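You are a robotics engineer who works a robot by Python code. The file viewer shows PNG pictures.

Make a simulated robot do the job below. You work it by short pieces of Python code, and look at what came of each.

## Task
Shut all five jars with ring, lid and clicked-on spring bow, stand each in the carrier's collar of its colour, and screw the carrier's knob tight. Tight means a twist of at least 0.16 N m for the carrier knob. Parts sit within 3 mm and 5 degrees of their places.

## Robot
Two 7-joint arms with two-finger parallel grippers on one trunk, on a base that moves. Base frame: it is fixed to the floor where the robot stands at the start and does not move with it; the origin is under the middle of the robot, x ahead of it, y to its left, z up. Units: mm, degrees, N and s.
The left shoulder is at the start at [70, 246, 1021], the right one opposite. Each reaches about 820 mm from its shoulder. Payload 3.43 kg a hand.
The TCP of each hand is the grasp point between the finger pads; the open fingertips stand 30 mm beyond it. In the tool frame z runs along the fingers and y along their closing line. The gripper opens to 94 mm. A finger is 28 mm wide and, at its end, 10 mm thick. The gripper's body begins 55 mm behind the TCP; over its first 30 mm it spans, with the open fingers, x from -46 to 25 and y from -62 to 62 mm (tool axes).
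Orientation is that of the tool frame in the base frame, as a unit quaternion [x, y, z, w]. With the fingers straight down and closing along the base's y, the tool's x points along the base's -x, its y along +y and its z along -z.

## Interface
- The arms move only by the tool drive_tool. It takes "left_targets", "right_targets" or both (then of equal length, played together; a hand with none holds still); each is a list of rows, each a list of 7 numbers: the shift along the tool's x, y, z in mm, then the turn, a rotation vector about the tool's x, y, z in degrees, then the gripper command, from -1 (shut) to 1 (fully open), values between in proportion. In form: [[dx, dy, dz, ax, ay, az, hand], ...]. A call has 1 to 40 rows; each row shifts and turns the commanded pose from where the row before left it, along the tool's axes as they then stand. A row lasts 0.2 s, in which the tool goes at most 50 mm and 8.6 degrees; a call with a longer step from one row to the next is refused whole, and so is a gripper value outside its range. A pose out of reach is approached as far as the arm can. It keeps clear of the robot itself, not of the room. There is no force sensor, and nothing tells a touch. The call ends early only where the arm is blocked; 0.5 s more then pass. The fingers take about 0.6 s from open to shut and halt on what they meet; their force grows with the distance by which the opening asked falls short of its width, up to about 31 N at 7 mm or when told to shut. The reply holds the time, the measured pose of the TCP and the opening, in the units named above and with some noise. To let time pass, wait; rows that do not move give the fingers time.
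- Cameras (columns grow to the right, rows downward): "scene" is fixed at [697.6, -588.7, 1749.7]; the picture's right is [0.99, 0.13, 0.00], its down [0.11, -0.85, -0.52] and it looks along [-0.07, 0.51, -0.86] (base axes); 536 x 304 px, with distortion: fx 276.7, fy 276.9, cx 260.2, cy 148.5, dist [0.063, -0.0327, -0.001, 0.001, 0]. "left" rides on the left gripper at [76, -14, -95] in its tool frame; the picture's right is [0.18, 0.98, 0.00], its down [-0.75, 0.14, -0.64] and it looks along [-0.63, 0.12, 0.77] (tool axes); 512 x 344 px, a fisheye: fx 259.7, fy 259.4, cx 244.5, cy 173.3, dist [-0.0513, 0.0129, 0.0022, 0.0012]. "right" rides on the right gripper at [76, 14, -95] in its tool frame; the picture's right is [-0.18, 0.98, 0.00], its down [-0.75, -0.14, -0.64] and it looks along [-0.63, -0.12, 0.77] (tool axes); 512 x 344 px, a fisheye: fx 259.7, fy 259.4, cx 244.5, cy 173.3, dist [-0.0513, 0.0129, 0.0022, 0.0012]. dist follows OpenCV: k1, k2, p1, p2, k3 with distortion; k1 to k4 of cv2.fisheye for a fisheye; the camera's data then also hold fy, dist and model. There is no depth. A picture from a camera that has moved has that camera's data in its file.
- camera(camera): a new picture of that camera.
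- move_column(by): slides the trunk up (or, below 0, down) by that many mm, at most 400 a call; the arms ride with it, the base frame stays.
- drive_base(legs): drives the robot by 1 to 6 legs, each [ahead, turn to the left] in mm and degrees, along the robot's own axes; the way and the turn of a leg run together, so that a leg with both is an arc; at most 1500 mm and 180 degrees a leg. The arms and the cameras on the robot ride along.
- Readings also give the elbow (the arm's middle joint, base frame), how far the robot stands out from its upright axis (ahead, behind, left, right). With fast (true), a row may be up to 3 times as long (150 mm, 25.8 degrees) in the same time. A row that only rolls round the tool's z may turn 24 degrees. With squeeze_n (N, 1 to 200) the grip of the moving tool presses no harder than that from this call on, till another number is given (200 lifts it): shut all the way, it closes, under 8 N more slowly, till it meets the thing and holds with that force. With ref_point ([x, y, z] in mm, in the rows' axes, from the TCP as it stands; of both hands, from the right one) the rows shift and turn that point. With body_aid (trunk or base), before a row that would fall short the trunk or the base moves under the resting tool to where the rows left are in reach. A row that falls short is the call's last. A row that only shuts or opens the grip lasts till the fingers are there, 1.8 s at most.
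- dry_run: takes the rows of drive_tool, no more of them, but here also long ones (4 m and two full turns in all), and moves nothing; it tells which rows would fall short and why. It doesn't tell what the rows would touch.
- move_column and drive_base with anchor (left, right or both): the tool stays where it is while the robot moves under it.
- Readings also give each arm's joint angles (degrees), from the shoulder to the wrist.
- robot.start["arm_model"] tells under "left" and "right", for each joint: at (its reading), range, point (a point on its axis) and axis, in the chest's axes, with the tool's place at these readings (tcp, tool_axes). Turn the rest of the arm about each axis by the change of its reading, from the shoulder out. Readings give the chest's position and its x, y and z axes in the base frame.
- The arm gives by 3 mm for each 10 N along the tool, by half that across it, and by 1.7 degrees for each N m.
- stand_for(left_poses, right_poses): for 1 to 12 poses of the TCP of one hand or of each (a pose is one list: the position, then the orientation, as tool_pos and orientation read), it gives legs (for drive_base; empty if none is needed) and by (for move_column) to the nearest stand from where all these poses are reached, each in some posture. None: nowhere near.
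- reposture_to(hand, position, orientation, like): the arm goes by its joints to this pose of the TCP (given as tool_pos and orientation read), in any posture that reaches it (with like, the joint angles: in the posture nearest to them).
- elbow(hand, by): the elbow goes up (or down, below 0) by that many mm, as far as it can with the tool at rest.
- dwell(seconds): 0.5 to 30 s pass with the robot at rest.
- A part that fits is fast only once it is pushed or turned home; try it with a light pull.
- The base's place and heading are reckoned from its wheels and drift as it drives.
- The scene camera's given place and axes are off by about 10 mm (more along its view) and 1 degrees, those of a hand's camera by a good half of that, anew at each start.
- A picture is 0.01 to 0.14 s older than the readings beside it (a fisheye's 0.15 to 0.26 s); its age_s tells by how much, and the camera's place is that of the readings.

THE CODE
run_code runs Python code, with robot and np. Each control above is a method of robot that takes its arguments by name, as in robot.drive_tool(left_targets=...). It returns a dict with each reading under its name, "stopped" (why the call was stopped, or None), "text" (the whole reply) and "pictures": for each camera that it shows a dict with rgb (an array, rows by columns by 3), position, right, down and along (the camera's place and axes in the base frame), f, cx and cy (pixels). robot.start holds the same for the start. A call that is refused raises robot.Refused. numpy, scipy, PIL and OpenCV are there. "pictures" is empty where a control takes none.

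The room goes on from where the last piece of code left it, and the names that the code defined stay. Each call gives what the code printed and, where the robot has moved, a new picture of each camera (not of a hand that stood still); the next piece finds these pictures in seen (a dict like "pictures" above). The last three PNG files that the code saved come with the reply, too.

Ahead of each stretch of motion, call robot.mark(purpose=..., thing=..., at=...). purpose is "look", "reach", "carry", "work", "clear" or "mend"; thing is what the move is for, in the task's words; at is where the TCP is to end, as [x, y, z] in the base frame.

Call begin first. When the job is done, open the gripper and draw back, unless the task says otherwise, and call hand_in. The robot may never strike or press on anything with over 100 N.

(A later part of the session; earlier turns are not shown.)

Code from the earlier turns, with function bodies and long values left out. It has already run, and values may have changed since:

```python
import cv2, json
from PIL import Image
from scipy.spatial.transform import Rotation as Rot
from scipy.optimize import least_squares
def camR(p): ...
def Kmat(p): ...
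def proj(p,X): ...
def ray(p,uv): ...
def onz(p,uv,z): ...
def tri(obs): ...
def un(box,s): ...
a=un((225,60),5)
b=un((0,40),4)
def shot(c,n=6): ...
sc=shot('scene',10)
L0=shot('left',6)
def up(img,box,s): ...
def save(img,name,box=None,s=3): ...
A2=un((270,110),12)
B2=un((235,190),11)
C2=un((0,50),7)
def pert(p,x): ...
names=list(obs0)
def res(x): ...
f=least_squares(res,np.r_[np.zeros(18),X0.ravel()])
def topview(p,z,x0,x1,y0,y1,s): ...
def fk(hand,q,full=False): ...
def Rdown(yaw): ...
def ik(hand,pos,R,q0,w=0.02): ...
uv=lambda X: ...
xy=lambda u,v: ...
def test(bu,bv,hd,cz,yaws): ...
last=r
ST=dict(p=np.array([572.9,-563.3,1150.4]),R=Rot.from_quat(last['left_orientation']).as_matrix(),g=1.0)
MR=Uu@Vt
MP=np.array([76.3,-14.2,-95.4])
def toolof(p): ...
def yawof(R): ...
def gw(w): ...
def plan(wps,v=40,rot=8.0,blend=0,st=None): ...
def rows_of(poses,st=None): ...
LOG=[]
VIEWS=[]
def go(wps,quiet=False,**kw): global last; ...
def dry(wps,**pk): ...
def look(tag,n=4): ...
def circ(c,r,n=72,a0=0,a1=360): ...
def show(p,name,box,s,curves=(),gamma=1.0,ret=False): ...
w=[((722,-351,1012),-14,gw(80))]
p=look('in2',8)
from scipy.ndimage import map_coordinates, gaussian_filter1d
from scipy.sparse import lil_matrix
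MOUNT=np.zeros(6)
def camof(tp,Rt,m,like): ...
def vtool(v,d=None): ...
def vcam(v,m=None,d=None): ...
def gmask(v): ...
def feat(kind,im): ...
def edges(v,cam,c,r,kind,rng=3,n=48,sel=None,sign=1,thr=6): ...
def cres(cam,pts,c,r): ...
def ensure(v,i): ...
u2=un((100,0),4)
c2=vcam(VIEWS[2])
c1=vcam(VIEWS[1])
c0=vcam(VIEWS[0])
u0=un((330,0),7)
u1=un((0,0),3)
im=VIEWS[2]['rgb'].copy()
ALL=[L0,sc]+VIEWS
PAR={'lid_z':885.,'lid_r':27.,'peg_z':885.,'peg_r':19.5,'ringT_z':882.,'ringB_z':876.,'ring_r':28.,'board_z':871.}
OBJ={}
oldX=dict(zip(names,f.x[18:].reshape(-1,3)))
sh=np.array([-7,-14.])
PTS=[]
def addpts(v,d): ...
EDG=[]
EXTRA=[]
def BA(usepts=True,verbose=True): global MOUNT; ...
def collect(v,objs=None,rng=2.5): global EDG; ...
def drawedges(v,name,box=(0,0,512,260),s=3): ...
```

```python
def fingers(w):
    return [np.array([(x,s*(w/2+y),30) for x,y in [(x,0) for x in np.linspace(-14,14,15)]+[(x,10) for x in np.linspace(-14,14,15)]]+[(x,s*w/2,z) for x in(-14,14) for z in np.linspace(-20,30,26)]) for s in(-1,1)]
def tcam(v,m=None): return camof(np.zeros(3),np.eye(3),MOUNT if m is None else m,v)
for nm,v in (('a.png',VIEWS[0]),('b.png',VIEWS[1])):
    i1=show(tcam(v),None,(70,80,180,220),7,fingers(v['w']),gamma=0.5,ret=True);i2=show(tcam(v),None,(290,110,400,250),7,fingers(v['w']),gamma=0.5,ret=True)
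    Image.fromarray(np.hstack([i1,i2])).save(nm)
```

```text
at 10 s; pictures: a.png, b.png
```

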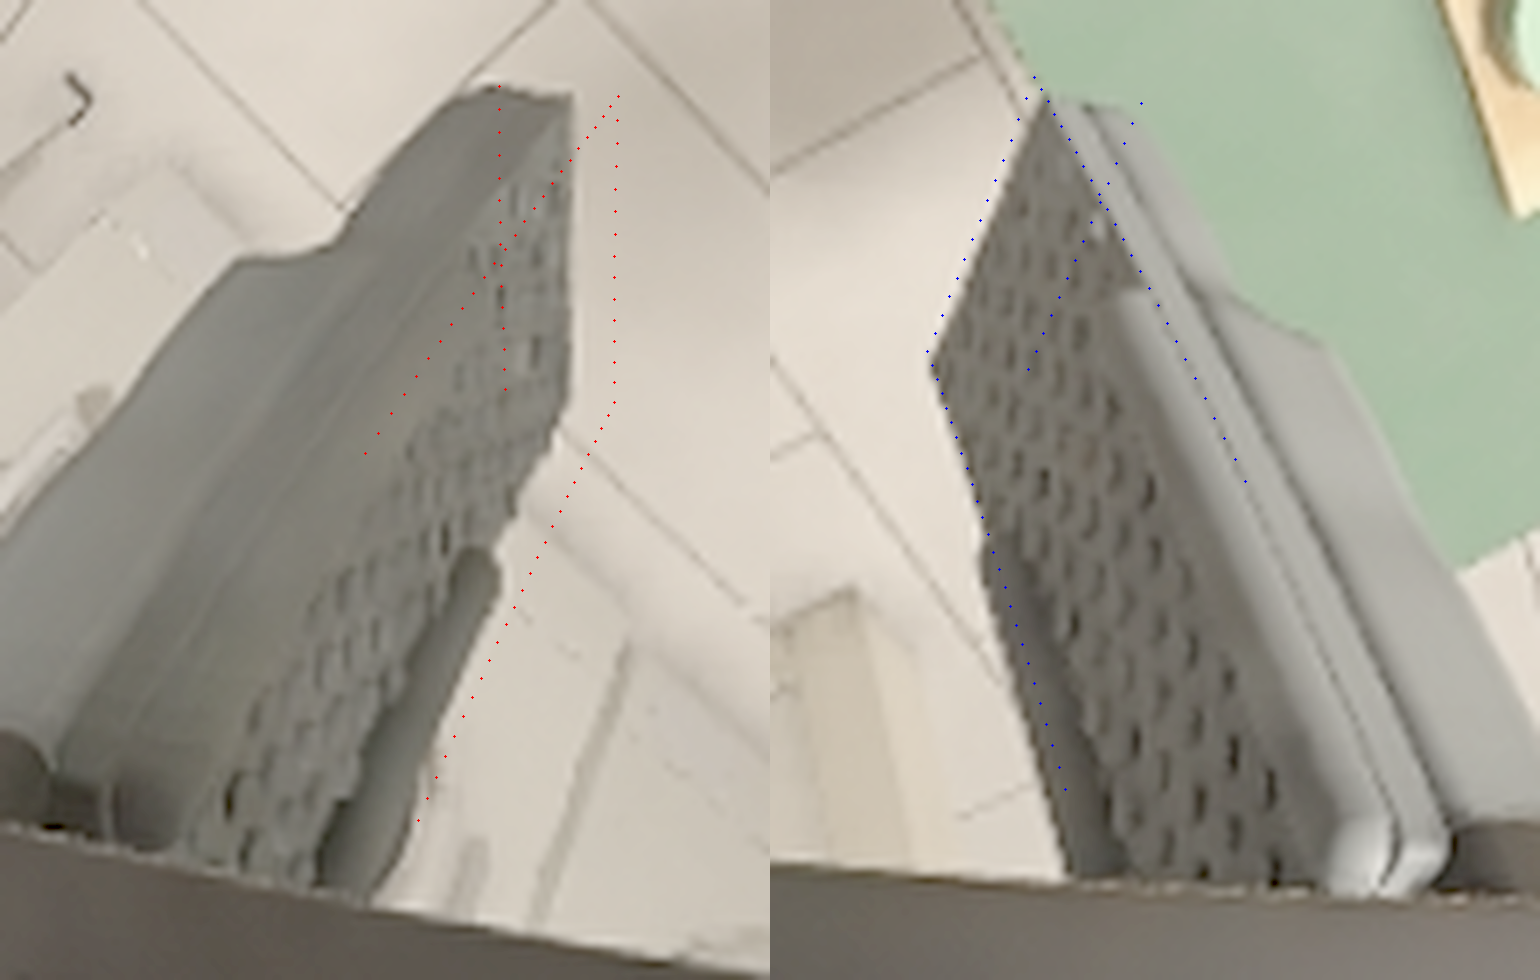

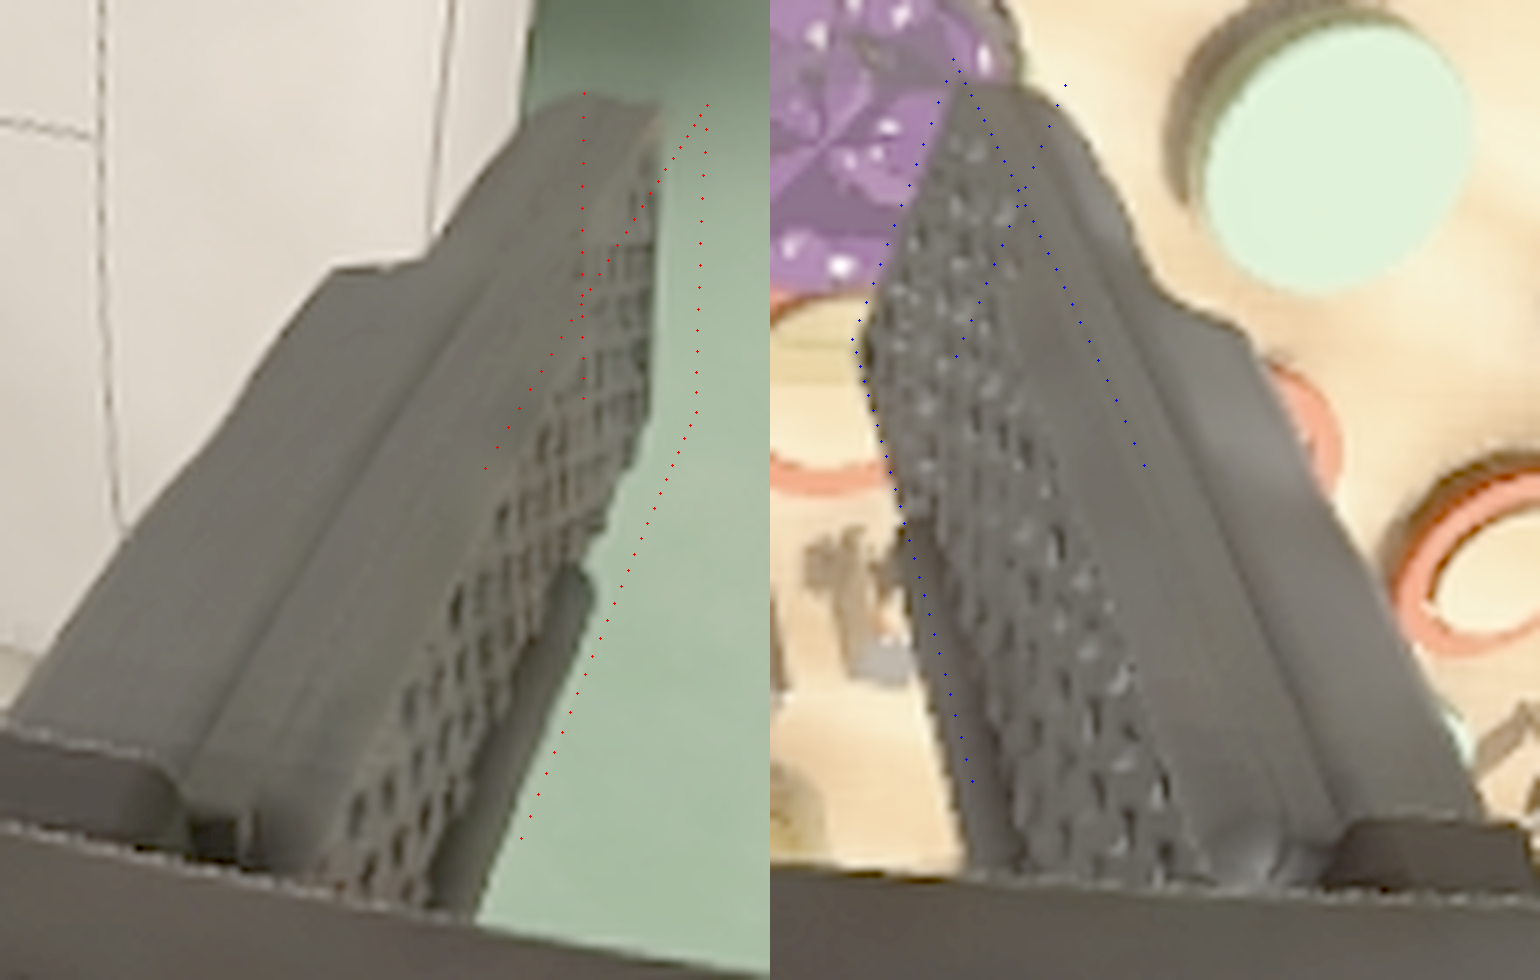

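```python
ul=un((70,80),7);ur=un((290,110),7)
FP=[]
for w,pts in((94.2,[ul(573,95),ul(569,398),ur(272,97),ur(160,365)]),(79.8,[ul(660,103),ul(649,414),ur(188,83),ur(90,348)])):
    for (sx,sy),q in zip([(1,-1),(-1,-1),(1,1),(-1,1)],pts):FP.append((sx,sy,w,np.array(q)))
def fres(m,hw=13.7,go_=0.0):
    cam=tcam(VIEWS[0],m)
    return np.concatenate([(proj(cam,[sx*hw,sy*(w/2+go_),30])[0]-q)/(0.5 if sx>0 else np.array([.5,1.2])) for sx,sy,w,q in FP])
ff=least_squares(lambda x:np.r_[fres(x[:6],x[6],x[7]),x[:6]/[4,4,4,.6,.6,.6],(x[6]-14)/.7,x[7]/.5],np.r_[np.zeros(6),14,0]);print(ff.x,ff.cost,ff.fun[:16])
EXTRA=[fres]
for v in ALL:v.pop('gm',None)
VIEWS[2]['skip']={'lidC'};VIEWS[1]['skip']={'lidC'}
EDG=[]
for it in range(2):
    for v in ALL:collect(v)
    BA(False,verbose=2*it)
print(fres(MOUNT))
for v,i in((VIEWS[1],0),(VIEWS[2],1)):
    r=LOG[i][2];pf,Rf=fk('left',r['left_joint angles']);Rc=np.array(r['chest axes']).T
    print(r['left_joint angles'],r['chest position'],Rc@pf+r['chest position']-LOG[i][0],np.degrees(Rot.from_matrix(Rc@Rf@LOG[i][1].T).as_rotvec()))
```

```text
[-7.86  4.73  5.24  0.06 -0.04 -0.55 13.44  0.79] 9.159901545557581 [-0.59  0.2  -0.18 -0.14  0.25  0.44  0.43  0.06  0.57  0.69  0.64 -0.69  0.66 -1.16 -1.69  0.44]
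cost 326.2 n 2305 mount [-9.88  5.11  6.61  0.03  0.59 -0.28] sd [0.28 0.26 0.32 0.07 0.11 0.13]
{'lid_z': (870.27, 1.05), 'lid_r': (27.67, 0.11), 'peg_z': (869.07, 1.08), 'peg_r': (18.73, 0.09), 'ringT_z': (867.18, 1.11), 'ringB_z': (862.3, 1.11), 'ring_r': (28.06, 0.15), 'board_z': (852.53, 1.5)}
  start [ 3.57 -1.68  0.95 -0.02 -0.04 -0.98]
  scene [ -2.   -21.82  -3.5   -0.01   0.15  -0.24]
  stand [ 0.38  0.17  0.19  0.03 -0.08 -0.  ]
  in1 [ 0.37 -0.41  0.19  0.01 -0.03 -0.21]
  in2 [-0.74  0.26 -0.53 -0.02  0.08  0.16]
{'lidA': [685.3, -260.0], 'lidB': [713.0, -158.9], 'lidC': [749.4, 15.2], 'lidE': [862.5, -441.7], 'lidD': [855.9, -182.1], 'peg1': [831.2, -4.4], 'ring1': [831.5, -3.5], 'peg2': [808.1, -90.0], 'ring2': [808.6, -89.2], 'peg3': [785.2, -175.3], 'ring3': [785.6, -175.1], 'peg4': [762.4, -260.5], 'ring4': [762.7, -260.6], 'peg5': [739.6, -345.8], 'ring5': [739.8, -345.8], 'cNW': [727.9, 76.1], 'cSW': [599.6, -409.2], 'cSE': [916.8, -494.5], 'cNE': [1047.3, -9.7]}
[-0.72  0.55 -0.12  1.44  0.54 -0.74  0.2   0.99  0.88  0.97  1.06  0.88  0.49 -2.34 -2.3   1.4 ]
[152.0, -7.0, -1.9, 105.3, 24.4, -55.4, 63.0] [177.3, -101.9, 1190.5] [ 1.07 -0.73 -0.6 ] [ 0.28  0.2  -0.08]
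[149.6, 6.5, -13.8, 105.5, 15.1, -50.8, 44.3] [177.3, -101.8, 1190.5] [ 0.32 -1.4  -0.55] [ 0.26 -0.15 -0.03]
at 10 s; pictures: none, as the robot has not moved
```

```python
def look(tag,n=4):
    p=shot('left',n);p['tag']=tag;p['cmd']=(ST['p'].copy(),ST['R'].copy());p['w']=last['left_grip_width'];VIEWS.append(p);ALL.append(p)
    p['rd']=(np.array(last['left_tool_pos']),Rot.from_quat(last['left_orientation']).as_matrix());p['log']=len(LOG)-1
    tp,Rt=toolof(p)
    r=last;pf,Rf=fk('left',r['left_joint angles']);Rc=np.array(r['chest axes']).T
    print('view',len(VIEWS)-1,tag,'cam-cmd',tp-ST['p'],np.degrees(Rot.from_matrix(Rt@ST['R'].T).as_rotvec()),'fk-cmd',Rc@pf+r['chest position']-ST['p'])
    return p
robot.mark(purpose="reach",thing="the first ring",at=[738,-346,893])
r=go([((736,-347,960),-14,gw(72)),((738,-346.5,912),-14,gw(69),25)]);p=look('ring5 low',8);save(p['rgb'],'a.png',(100,0,420,260),4)
```

```text
t 11.5 cmd [ 738.  -346.5  912. ] err [-0.4 -0.1 -0.3] rot [0.24 0.09 0.11] w 68.7 q [134  11 -13 101  12 -38  38] cz 1190.5
view 3 ring5 low cam-cmd [-0.52 -0.37  0.15] [ 0.35 -0.06  0.1 ] fk-cmd [ 0.54 -0.21 -1.33]
at 12 s; pictures: scene, left, a.png
```

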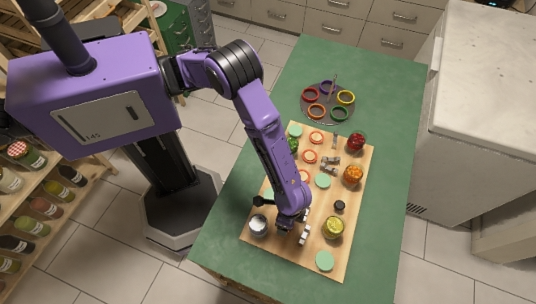

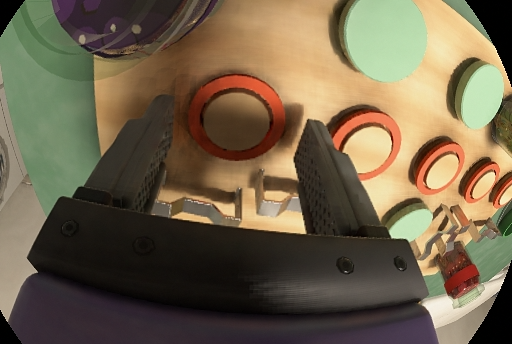

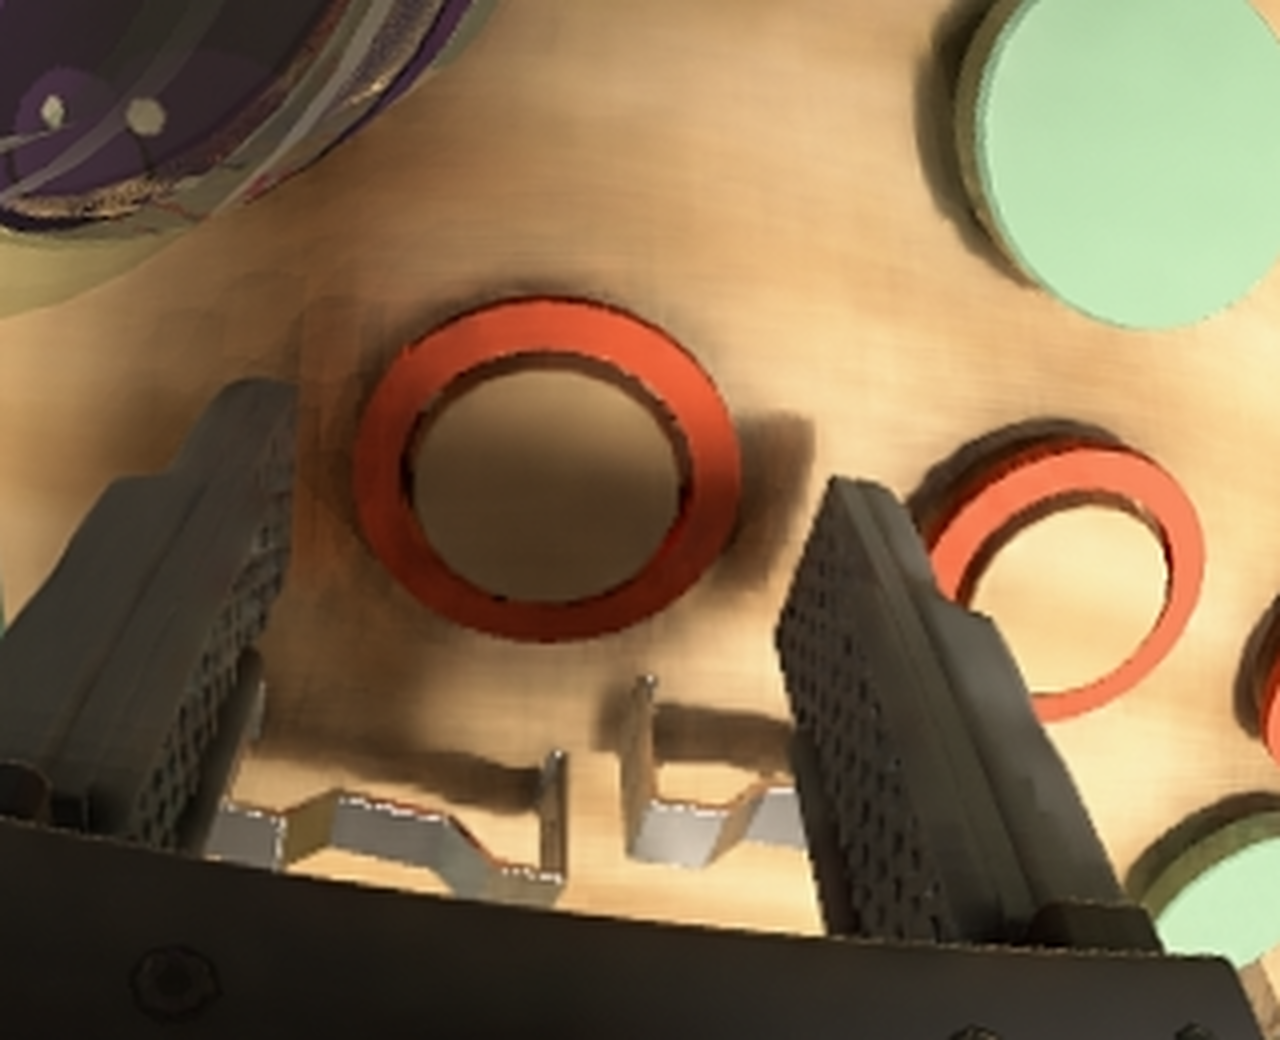

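```python
def tipedges(v):
    """silhouette of the inner tip edges, and of the near end edges"""
    cam=tcam(v);G=v['rgb'].astype(float).sum(2)/3;out=[]
    for sy in(-1,1):
        for kind,Xs,dirn in(('in',[(x,sy*(v['w']/2+1),30) for x in np.linspace(-8,10,10)],(0,-sy,0)),('end',[(13.7,sy*(v['w']/2+1+y),30) for y in np.linspace(1.5,4.5,4)],(1,0,0))):
            for X in Xs:
                q=proj(cam,X)[0];N=proj(cam,np.array(X)+dirn)[0]-q;N/=np.linalg.norm(N);s=np.arange(-5,5.01,.25)
                pr=map_coordinates(G,(q+s[:,None]*N)[:,::-1].T,order=1);g=gaussian_filter1d(pr,2.4,order=1)*4;j=3+np.argmax(g[3:-3])
                if g[j]<12 or g[j]<g[j-1] or g[j]<g[j+1]:continue
                o=.5*(g[j-1]-g[j+1])/(g[j-1]-2*g[j]+g[j+1]-1e-9);out.append((sy,kind,v['w'],q+N*(s[j]+o*.25)))
    return out
TE=[]
for v in [L0]+VIEWS:
    t=tipedges(v);TE+=t;cam=tcam(v)
    def onplane(cam,q,z=30):
        d=ray(cam,q);return cam['position']+d*((z-cam['position'][2])/d[:,2])[:,None]
    s=''
    for sy in(-1,1):
        for kind in('in','end'):
            q=[e[3] for e in t if e[0]==sy and e[1]==kind]
            if q:X=onplane(cam,np.array(q));val=X[:,1]*sy-v['w']/2 if kind=='in' else X[:,0];s+=' %s%+d %.2f(%.2f)'%(kind,sy,np.median(val),val.std())
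    print(v['tag'],v['w'],s)
EXTRA=[]
for it in range(2):
    collect(VIEWS[3],rng=5 if it==0 else 2.5)
    BA(False,verbose=2*it)
drawedges(VIEWS[3],'a.png',(130,0,512,230),4)
```

```text
start 94.2  in-1 -0.22(0.12) end-1 14.73(0.32) in+1 -0.53(0.08) end+1 13.81(0.20)
stand 94.2  in-1 -0.30(0.08) end-1 13.98(0.19) in+1 -0.52(0.08) end+1 13.97(1.15)
in1 79.8  in-1 -0.04(0.07) in+1 -0.33(0.69) end+1 14.25(0.95)
in2 79.8  in-1 0.01(0.07) end-1 14.27(0.00) in+1 -0.37(0.74) end+1 13.95(0.20)
ring5 low 68.7  in+1 -0.01(0.09) end+1 13.86(0.14)
cost 378.4 n 2757 mount [-6.67  3.53 -0.05  0.07  0.46  0.39] sd [1.16 1.24 3.66 0.06 0.1  0.23]
{'lid_z': (879.45, 3.74), 'lid_r': (27.5, 0.09), 'peg_z': (878.24, 3.74), 'peg_r': (18.66, 0.07), 'ringT_z': (876.19, 3.75), 'ringB_z': (872.09, 3.74), 'ring_r': (27.84, 0.11), 'board_z': (861.76, 3.88)}
  start [ 9.14 -5.47  0.11  0.06  0.01 -0.89]
  scene [ -8.16 -20.45  -0.3   -0.15   0.13  -0.85]
  stand [-0.01 -0.1   0.08 -0.01 -0.02  0.  ]
  in1 [ 0.42  0.38  0.29  0.04 -0.01 -0.18]
  in2 [-0.48 -0.78 -0.23 -0.01  0.05  0.19]
  ring5 low [ 0.1   0.54 -0.14 -0.05 -0.01  0.  ]
{'lidA': [683.1, -263.4], 'lidB': [711.7, -163.6], 'lidC': [749.5, 8.5], 'lidE': [857.2, -445.4], 'lidD': [853.2, -188.0], 'peg1': [830.6, -11.7], 'ring1': [830.8, -11.0], 'peg2': [806.8, -96.3], 'ring2': [807.3, -95.4], 'peg3': [783.2, -180.5], 'ring3': [783.5, -180.2], 'peg4': [759.6, -264.6], 'ring4': [759.9, -264.7], 'peg5': [736.2, -348.9], 'ring5': [736.4, -349.0], 'cNW': [729.0, 69.1], 'cSW': [596.5, -410.4], 'cSE': [910.6, -498.5], 'cNE': [1044.8, -19.1]}
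at 12 s; pictures: a.png
```

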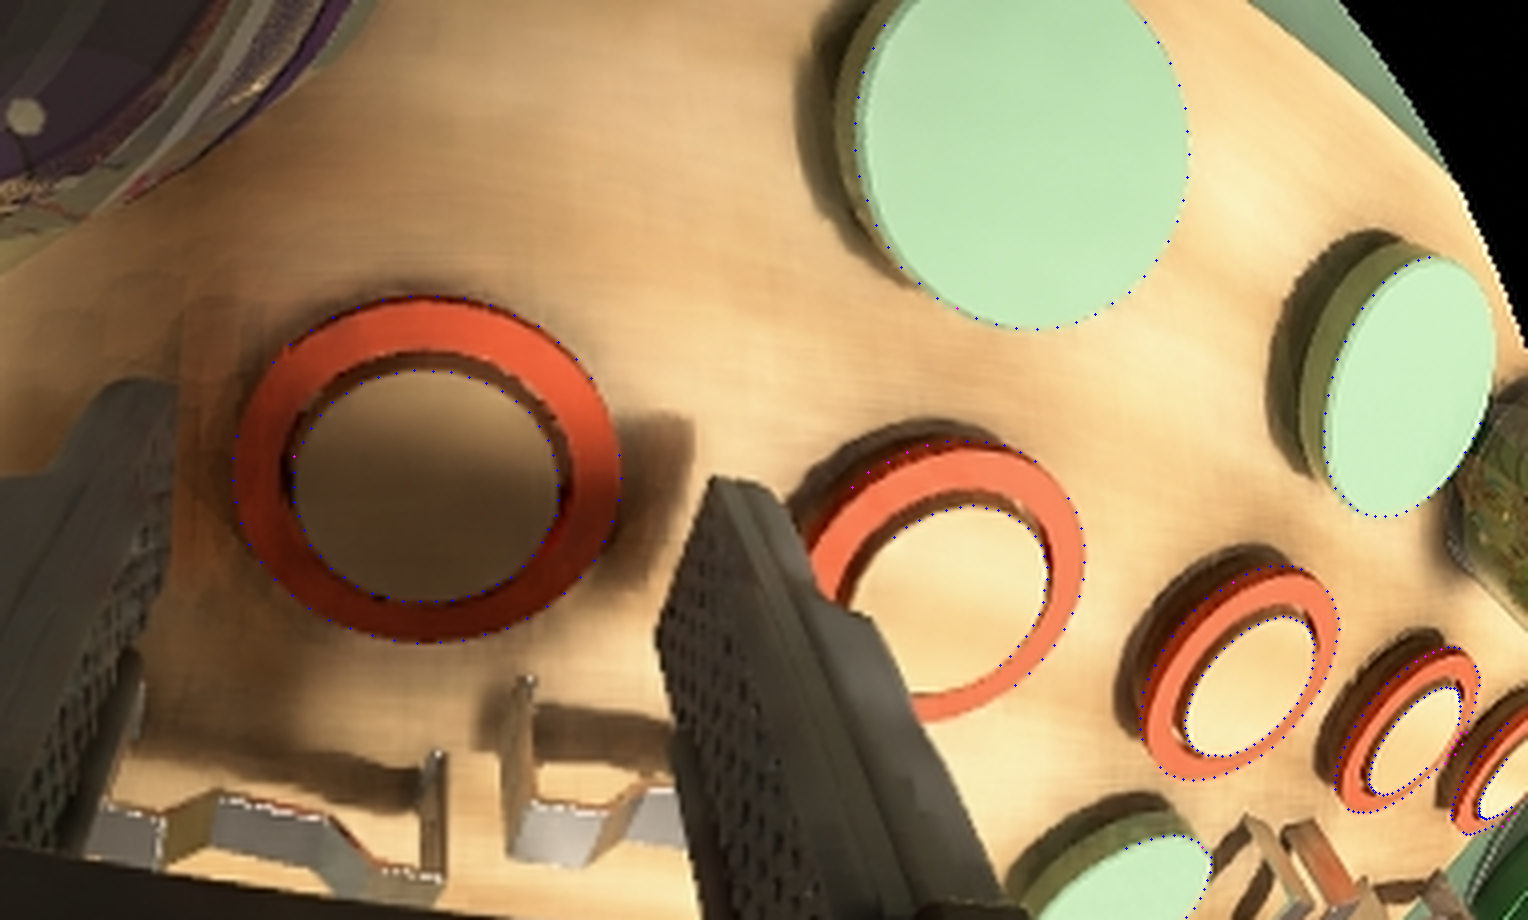

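```python
def onplane(cam,q,z=30):
    d=ray(cam,q);return cam['position']+d*((z-cam['position'][2])/d[:,2])[:,None]
def mkTE():
    global TEG
    TEG=[]
    for v in [L0]+VIEWS:
        if v.get('held'):continue
        if 'te' not in v: v['te']=tipedges(v)
        cam=tcam(v)
        for sy in(-1,1):
            for kind in('in','end'):
                q=np.array([e[3] for e in v['te'] if e[0]==sy and e[1]==kind])
                if len(q)<3:continue
                X=onplane(cam,q);val=X[:,1] if kind=='in' else X[:,0];ok=np.abs(val-np.median(val))<.3
                if ok.sum()>=(5 if kind=='in' else 2):TEG.append((sy,kind,v['w'],q[ok][[0,-1]] if kind=='in' else q[ok].mean(0,keepdims=True)))
def fres2(m,info=False):
    cam=tcam(VIEWS[0],m);a_=[];b_=[]
    for sy,kind,w,q in TEG:
        X=onplane(cam,q)
        if kind=='in':a_+=list(X[:,1]*sy-w/2)
        else:b_+=list(X[:,0])
    a_=np.array(a_);b_=np.array(b_)
    far=np.array([onplane(cam,q)[0,0] for sx,sy,w,q in FP if sx<0 and sy>0])
    if info:print('gap',a_.mean(),a_-a_.mean(),'near x',b_.mean(),b_.std(),'far x',far)
    return np.r_[(a_-a_.mean())/.1,(b_-b_.mean())/.5,(b_.mean()+far.mean())/2/.4,a_.mean()/1.5]
mkTE();EXTRA=[fres2];BA(False,verbose=2);fres2(MOUNT,True)
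def enh(v,box,s,name=None,curves=(),k=3):
    cam=dict(vcam(v));im=v['rgb'].astype(np.float32);lg=np.log(im+8);lo=cv2.GaussianBlur(lg,(0,0),4)
    o=np.exp(lo*.6+np.log(150)*.4+np.clip((lg-lo)*k,-1,1));cam['rgb']=np.clip(o,0,255).astype(np.uint8)
    return show(cam,name,box,s,curves,ret=name is None)
enh(VIEWS[3],(0,0,240,100),6,'a.png');enh(VIEWS[2],(135,0,265,65),10,'b.png')
Image.fromarray(np.hstack([enh(VIEWS[3],(430,230,500,320),10),enh(VIEWS[2],(400,190,470,280),10)])).save('c.png')
```

```text
cost 388.2 n 2773 mount [-6.98  4.19  1.76  0.07  0.43  0.08] sd [0.58 0.9  0.73 0.06 0.09 0.14]
{'lid_z': (877.61, 1.01), 'lid_r': (27.51, 0.09), 'peg_z': (876.42, 1.01), 'peg_r': (18.66, 0.06), 'ringT_z': (874.38, 1.03), 'ringB_z': (870.26, 1.03), 'ring_r': (27.84, 0.11), 'board_z': (859.88, 1.45)}
  start [ 6.48 -6.04  0.08  0.07  0.01 -0.88]
  scene [ -6.64 -19.17  -1.47  -0.18   0.11  -0.54]
  stand [ 0.16 -0.05  0.13  0.   -0.04 -0.01]
  in1 [ 0.56  0.01  0.27  0.02 -0.02 -0.21]
  in2 [-0.64 -0.67 -0.24 -0.    0.07  0.19]
  ring5 low [-0.05  0.75 -0.16 -0.04 -0.   -0.  ]
{'lidA': [683.1, -262.5], 'lidB': [711.1, -162.6], 'lidC': [748.0, 9.8], 'lidE': [858.2, -443.7], 'lidD': [852.8, -186.1], 'peg1': [829.2, -10.0], 'ring1': [829.4, -9.3], 'peg2': [805.8, -94.7], 'ring2': [806.4, -93.9], 'peg3': [782.8, -179.1], 'ring3': [783.1, -178.8], 'peg4': [759.6, -263.3], 'ring4': [759.9, -263.5], 'peg5': [736.6, -347.8], 'ring5': [736.8, -347.9], 'cNW': [727.2, 70.3], 'cSW': [597.2, -410.0], 'cSE': [912.1, -496.5], 'cNE': [1043.6, -16.2]}
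gap 0.41482555683713046 [-0.03  0.12  0.03 -0.06 -0.15 -0.07  0.09  0.05 -0.04  0.05] near x 13.980888363047672 0.30385324183860857 far x [-14.06 -13.53]
at 12 s; pictures: a.png, b.png, c.png
```

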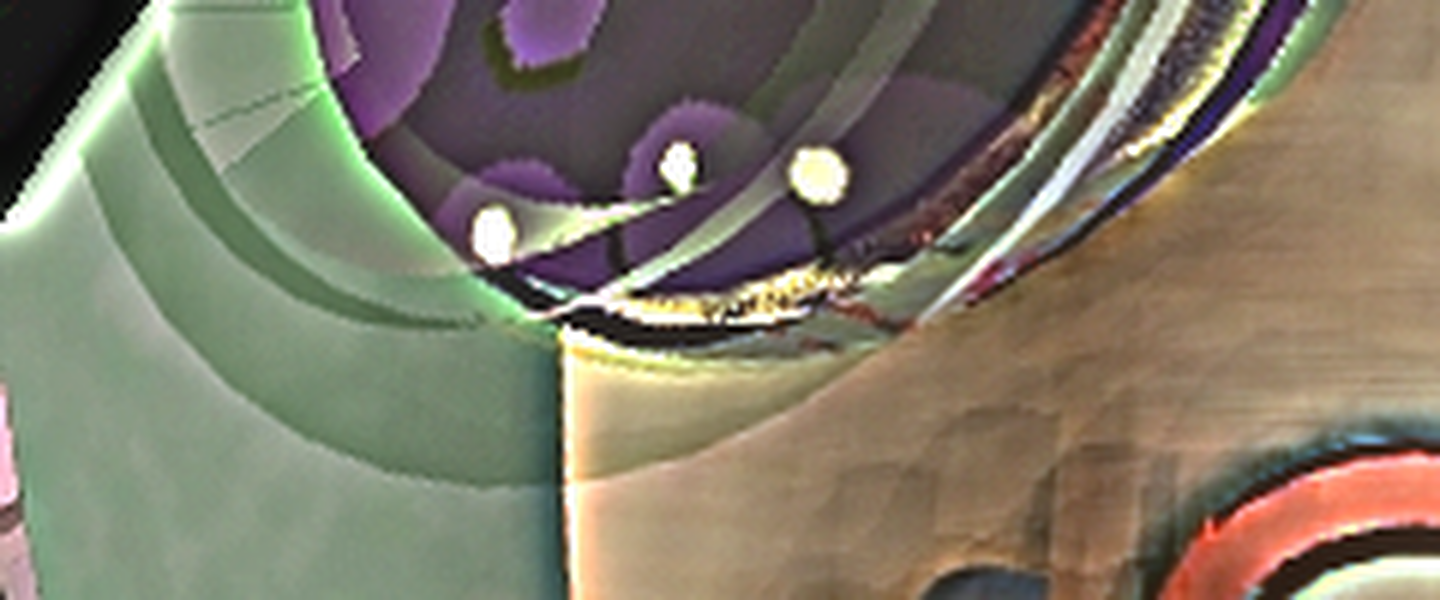

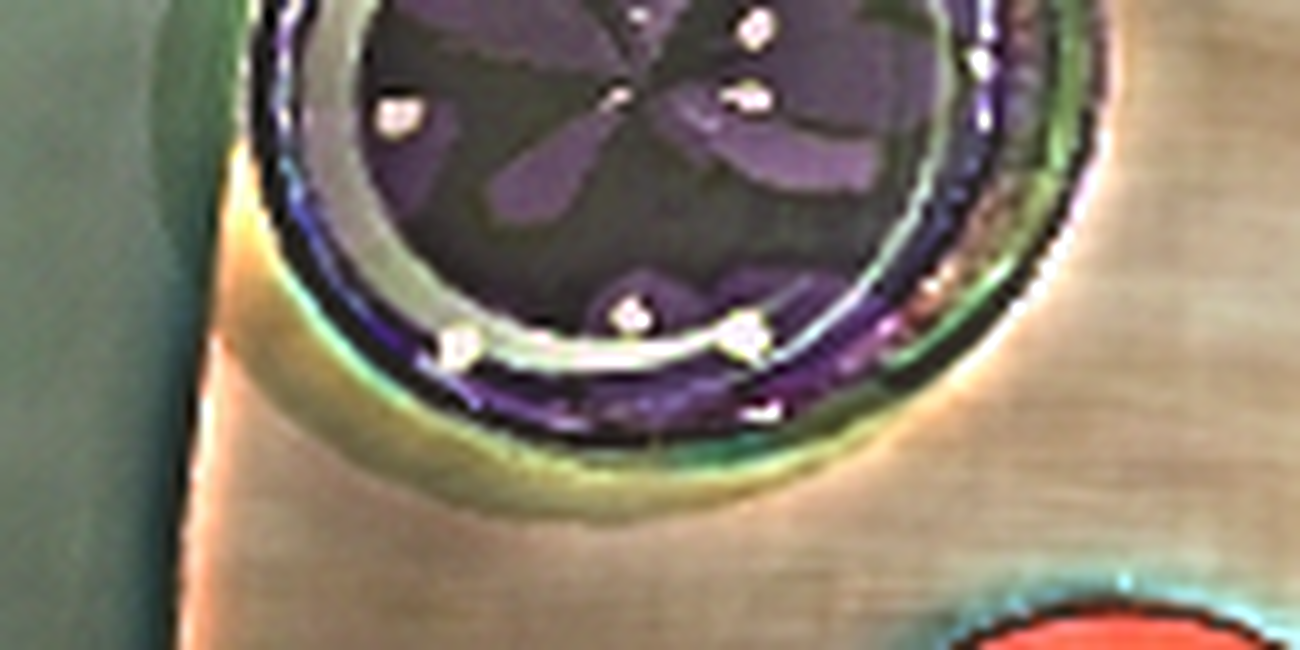

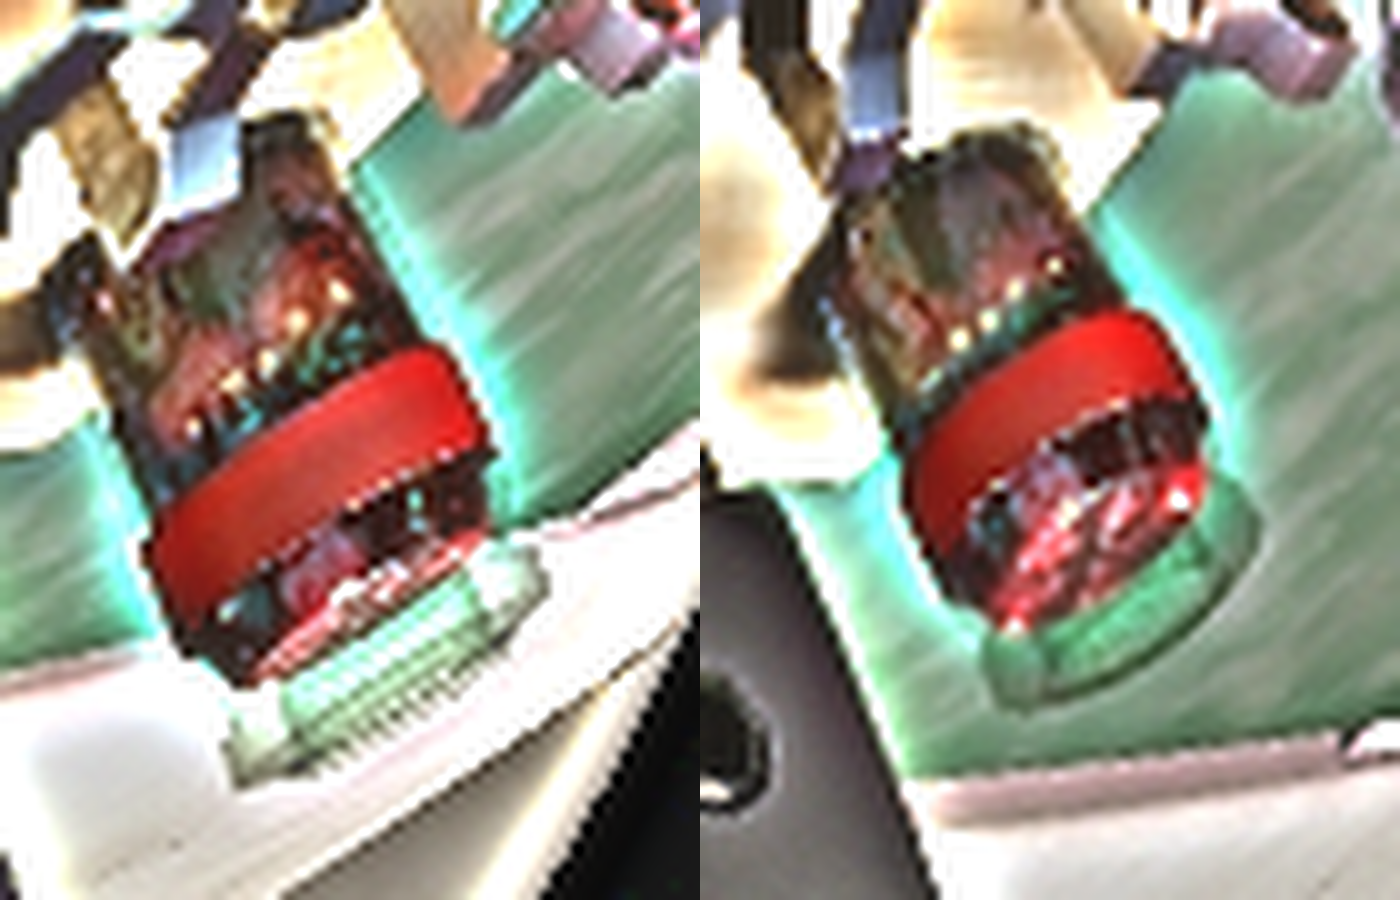

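```python
def fitcirc(obs,x0,fix={}):
    def r(x):
        x=x.copy()
        for k,val in fix.items():x[k]=val
        return np.concatenate([cres(vcam(v),np.array(q),x[:3],x[3]) for v,q in obs])
    g=least_squares(r,np.array(x0,float),loss='soft_l1',f_scale=.5);x=g.x
    for k,val in fix.items():x[k]=val
    return x,float(np.sqrt(np.mean(g.fun**2)))
e3=un((0,0),6);e2=un((135,0),10);e1=un((240,65),10)
M_=lambda f,l:[f(*q) for q in l]
o3=M_(e3,[(90,175),(130,280),(200,360),(300,430),(400,470),(500,486),(600,478),(700,445),(800,398)])
o2=M_(e2,[(165,0),(150,100),(165,200),(220,335),(300,420),(400,480),(500,513),(600,522),(700,510),(800,470)])
o1=M_(e1,[(280,790),(300,860),(340,910),(480,985),(560,1000),(630,997)])
print('flange',fitcirc([(VIEWS[3],o3),(VIEWS[2],o2),(VIEWS[1],o1)],[652,-378,945,28]))
fl,_=fitcirc([(VIEWS[3],o3),(VIEWS[2],o2),(VIEWS[1],o1)],[652,-378,945,28])
print('mouth a',fitcirc([(VIEWS[3],M_(e3,[(130,90),(180,185),(260,270),(350,315),(440,328)]))],[*fl[:3],20],{0:fl[0],1:fl[1]}))
print('mouth b',fitcirc([(VIEWS[3],M_(e3,[(165,60),(220,170),(300,245),(400,275),(470,272)]))],[*fl[:3],20],{0:fl[0],1:fl[1]}))
print('band bottom',fitcirc([(VIEWS[1],M_(e1,[(250,440),(300,362),(400,275),(500,235),(570,230),(650,250),(720,295)]))],[*fl[:2],910,28],{0:fl[0],1:fl[1]}))
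print('band top',fitcirc([(VIEWS[1],M_(e1,[(260,500),(310,420),(400,350),(500,312),(600,303),(700,330),(780,390)]))],[*fl[:2],925,28],{0:fl[0],1:fl[1]}))
cs=[circ(fl[:3],fl[3]),circ(fl[:3],20),circ([*fl[:2],860],27)]
enh(VIEWS[3],(0,0,240,100),6,'a.png',cs);enh(VIEWS[1],(240,65,345,180),10,'b.png',cs,k=2)
show(vcam(VIEWS[3]),'c.png',(320,50,512,240),7,gamma=.7)
```

```text
flange (array([ 653.33, -373.9 ,  950.56,   27.58]), 0.5358877319913306)
mouth a (array([ 653.33, -373.9 ,  953.7 ,   19.62]), 0.2249057227962625)
mouth b (array([ 653.33, -373.9 ,  953.44,   17.55]), 0.33696273522803993)
band bottom (array([ 653.33, -373.9 ,  908.39,   28.03]), 0.473752813523741)
band top (array([ 653.33, -373.9 ,  922.94,   27.27]), 0.6453583511675518)
at 12 s; pictures: a.png, b.png, c.png
```

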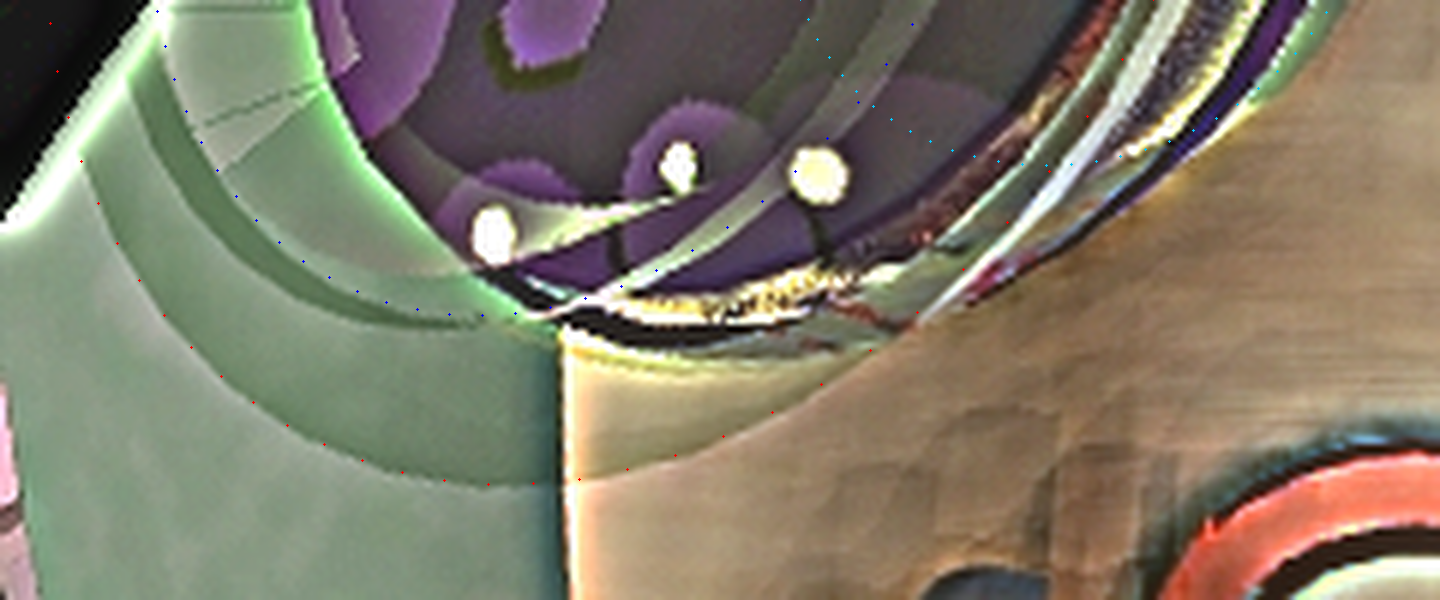

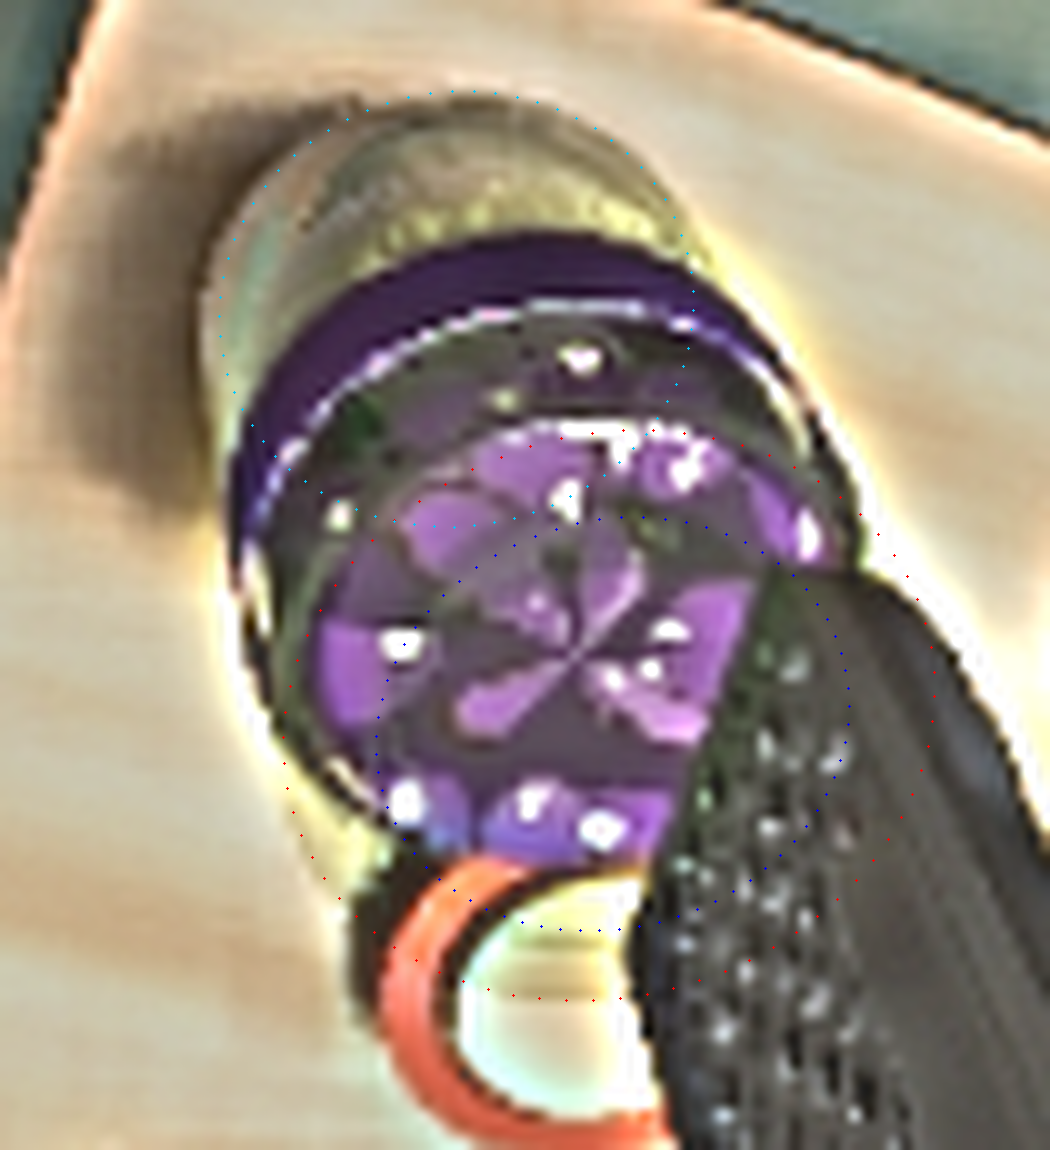

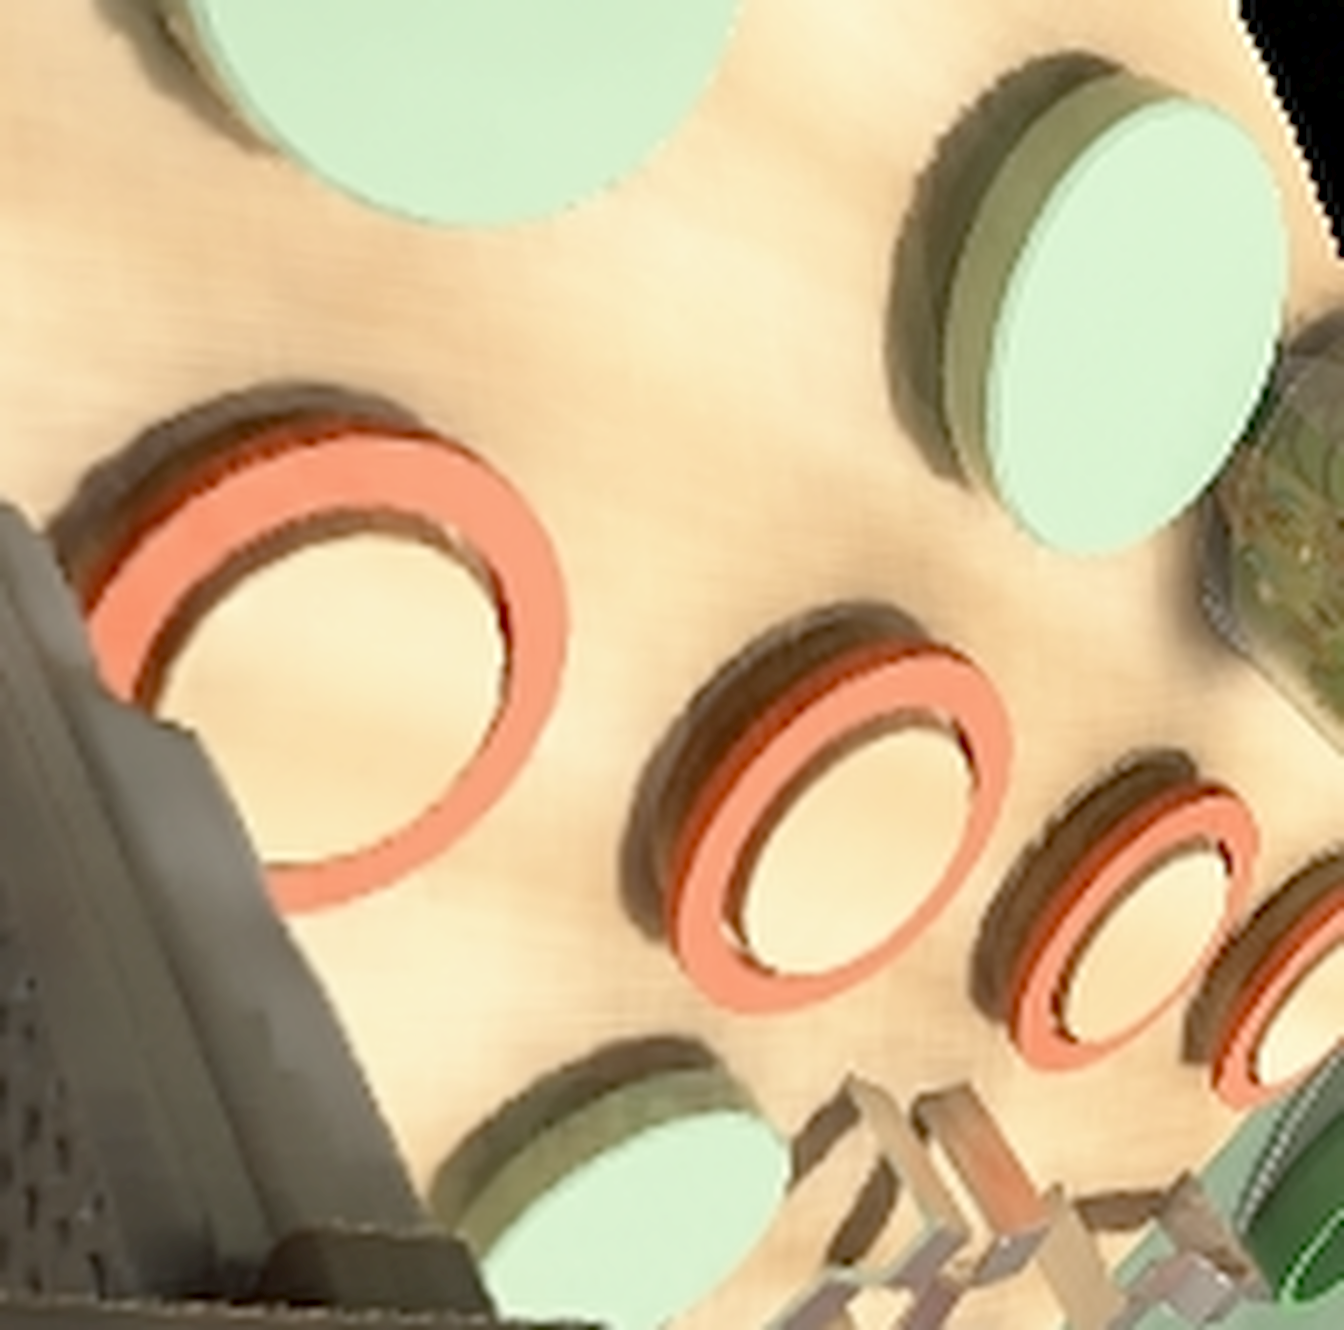

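```python
v=VIEWS[3];tp,Rt=vtool(v);print(tp,tp-ST['p'])
tgt=np.r_[OBJ['ring5'],899.4]-(tp-ST['p'])*.7
robot.mark(purpose="reach",thing="ring for the purple jar",at=tgt.tolist())
go([(tgt,None,gw(66),12),(tgt,None,None)])
go([(tgt,None,-1)],squeeze_n=14)
p=look('ring5 gripped',6);p['held']='ring';p['skip']={'ring5'};save(p['rgb'],'a.png',(140,40,360,200),6)
```

```text
[ 737.49 -345.99  911.77] [-0.51  0.51 -0.23]
t 12.4 cmd [ 737.16 -348.21  899.56] err [0.84 0.01 0.14] rot [0.37 0.19 0.11] w 65.4 q [132  12 -12 100  12 -37  38] cz 1190.5
t 13.5 cmd [ 737.16 -348.21  899.56] err [ 0.34 -0.19 -0.26] rot [ 0.13  0.1  -0.01] w 55.4 q [132  12 -12 100  12 -36  38] cz 1190.5
view 4 ring5 gripped cam-cmd [-0.96  0.27  0.06] [0.25 0.04 0.01] fk-cmd [ 1.62 -0.03 -0.78]
at 13 s; pictures: scene, left, a.png
```

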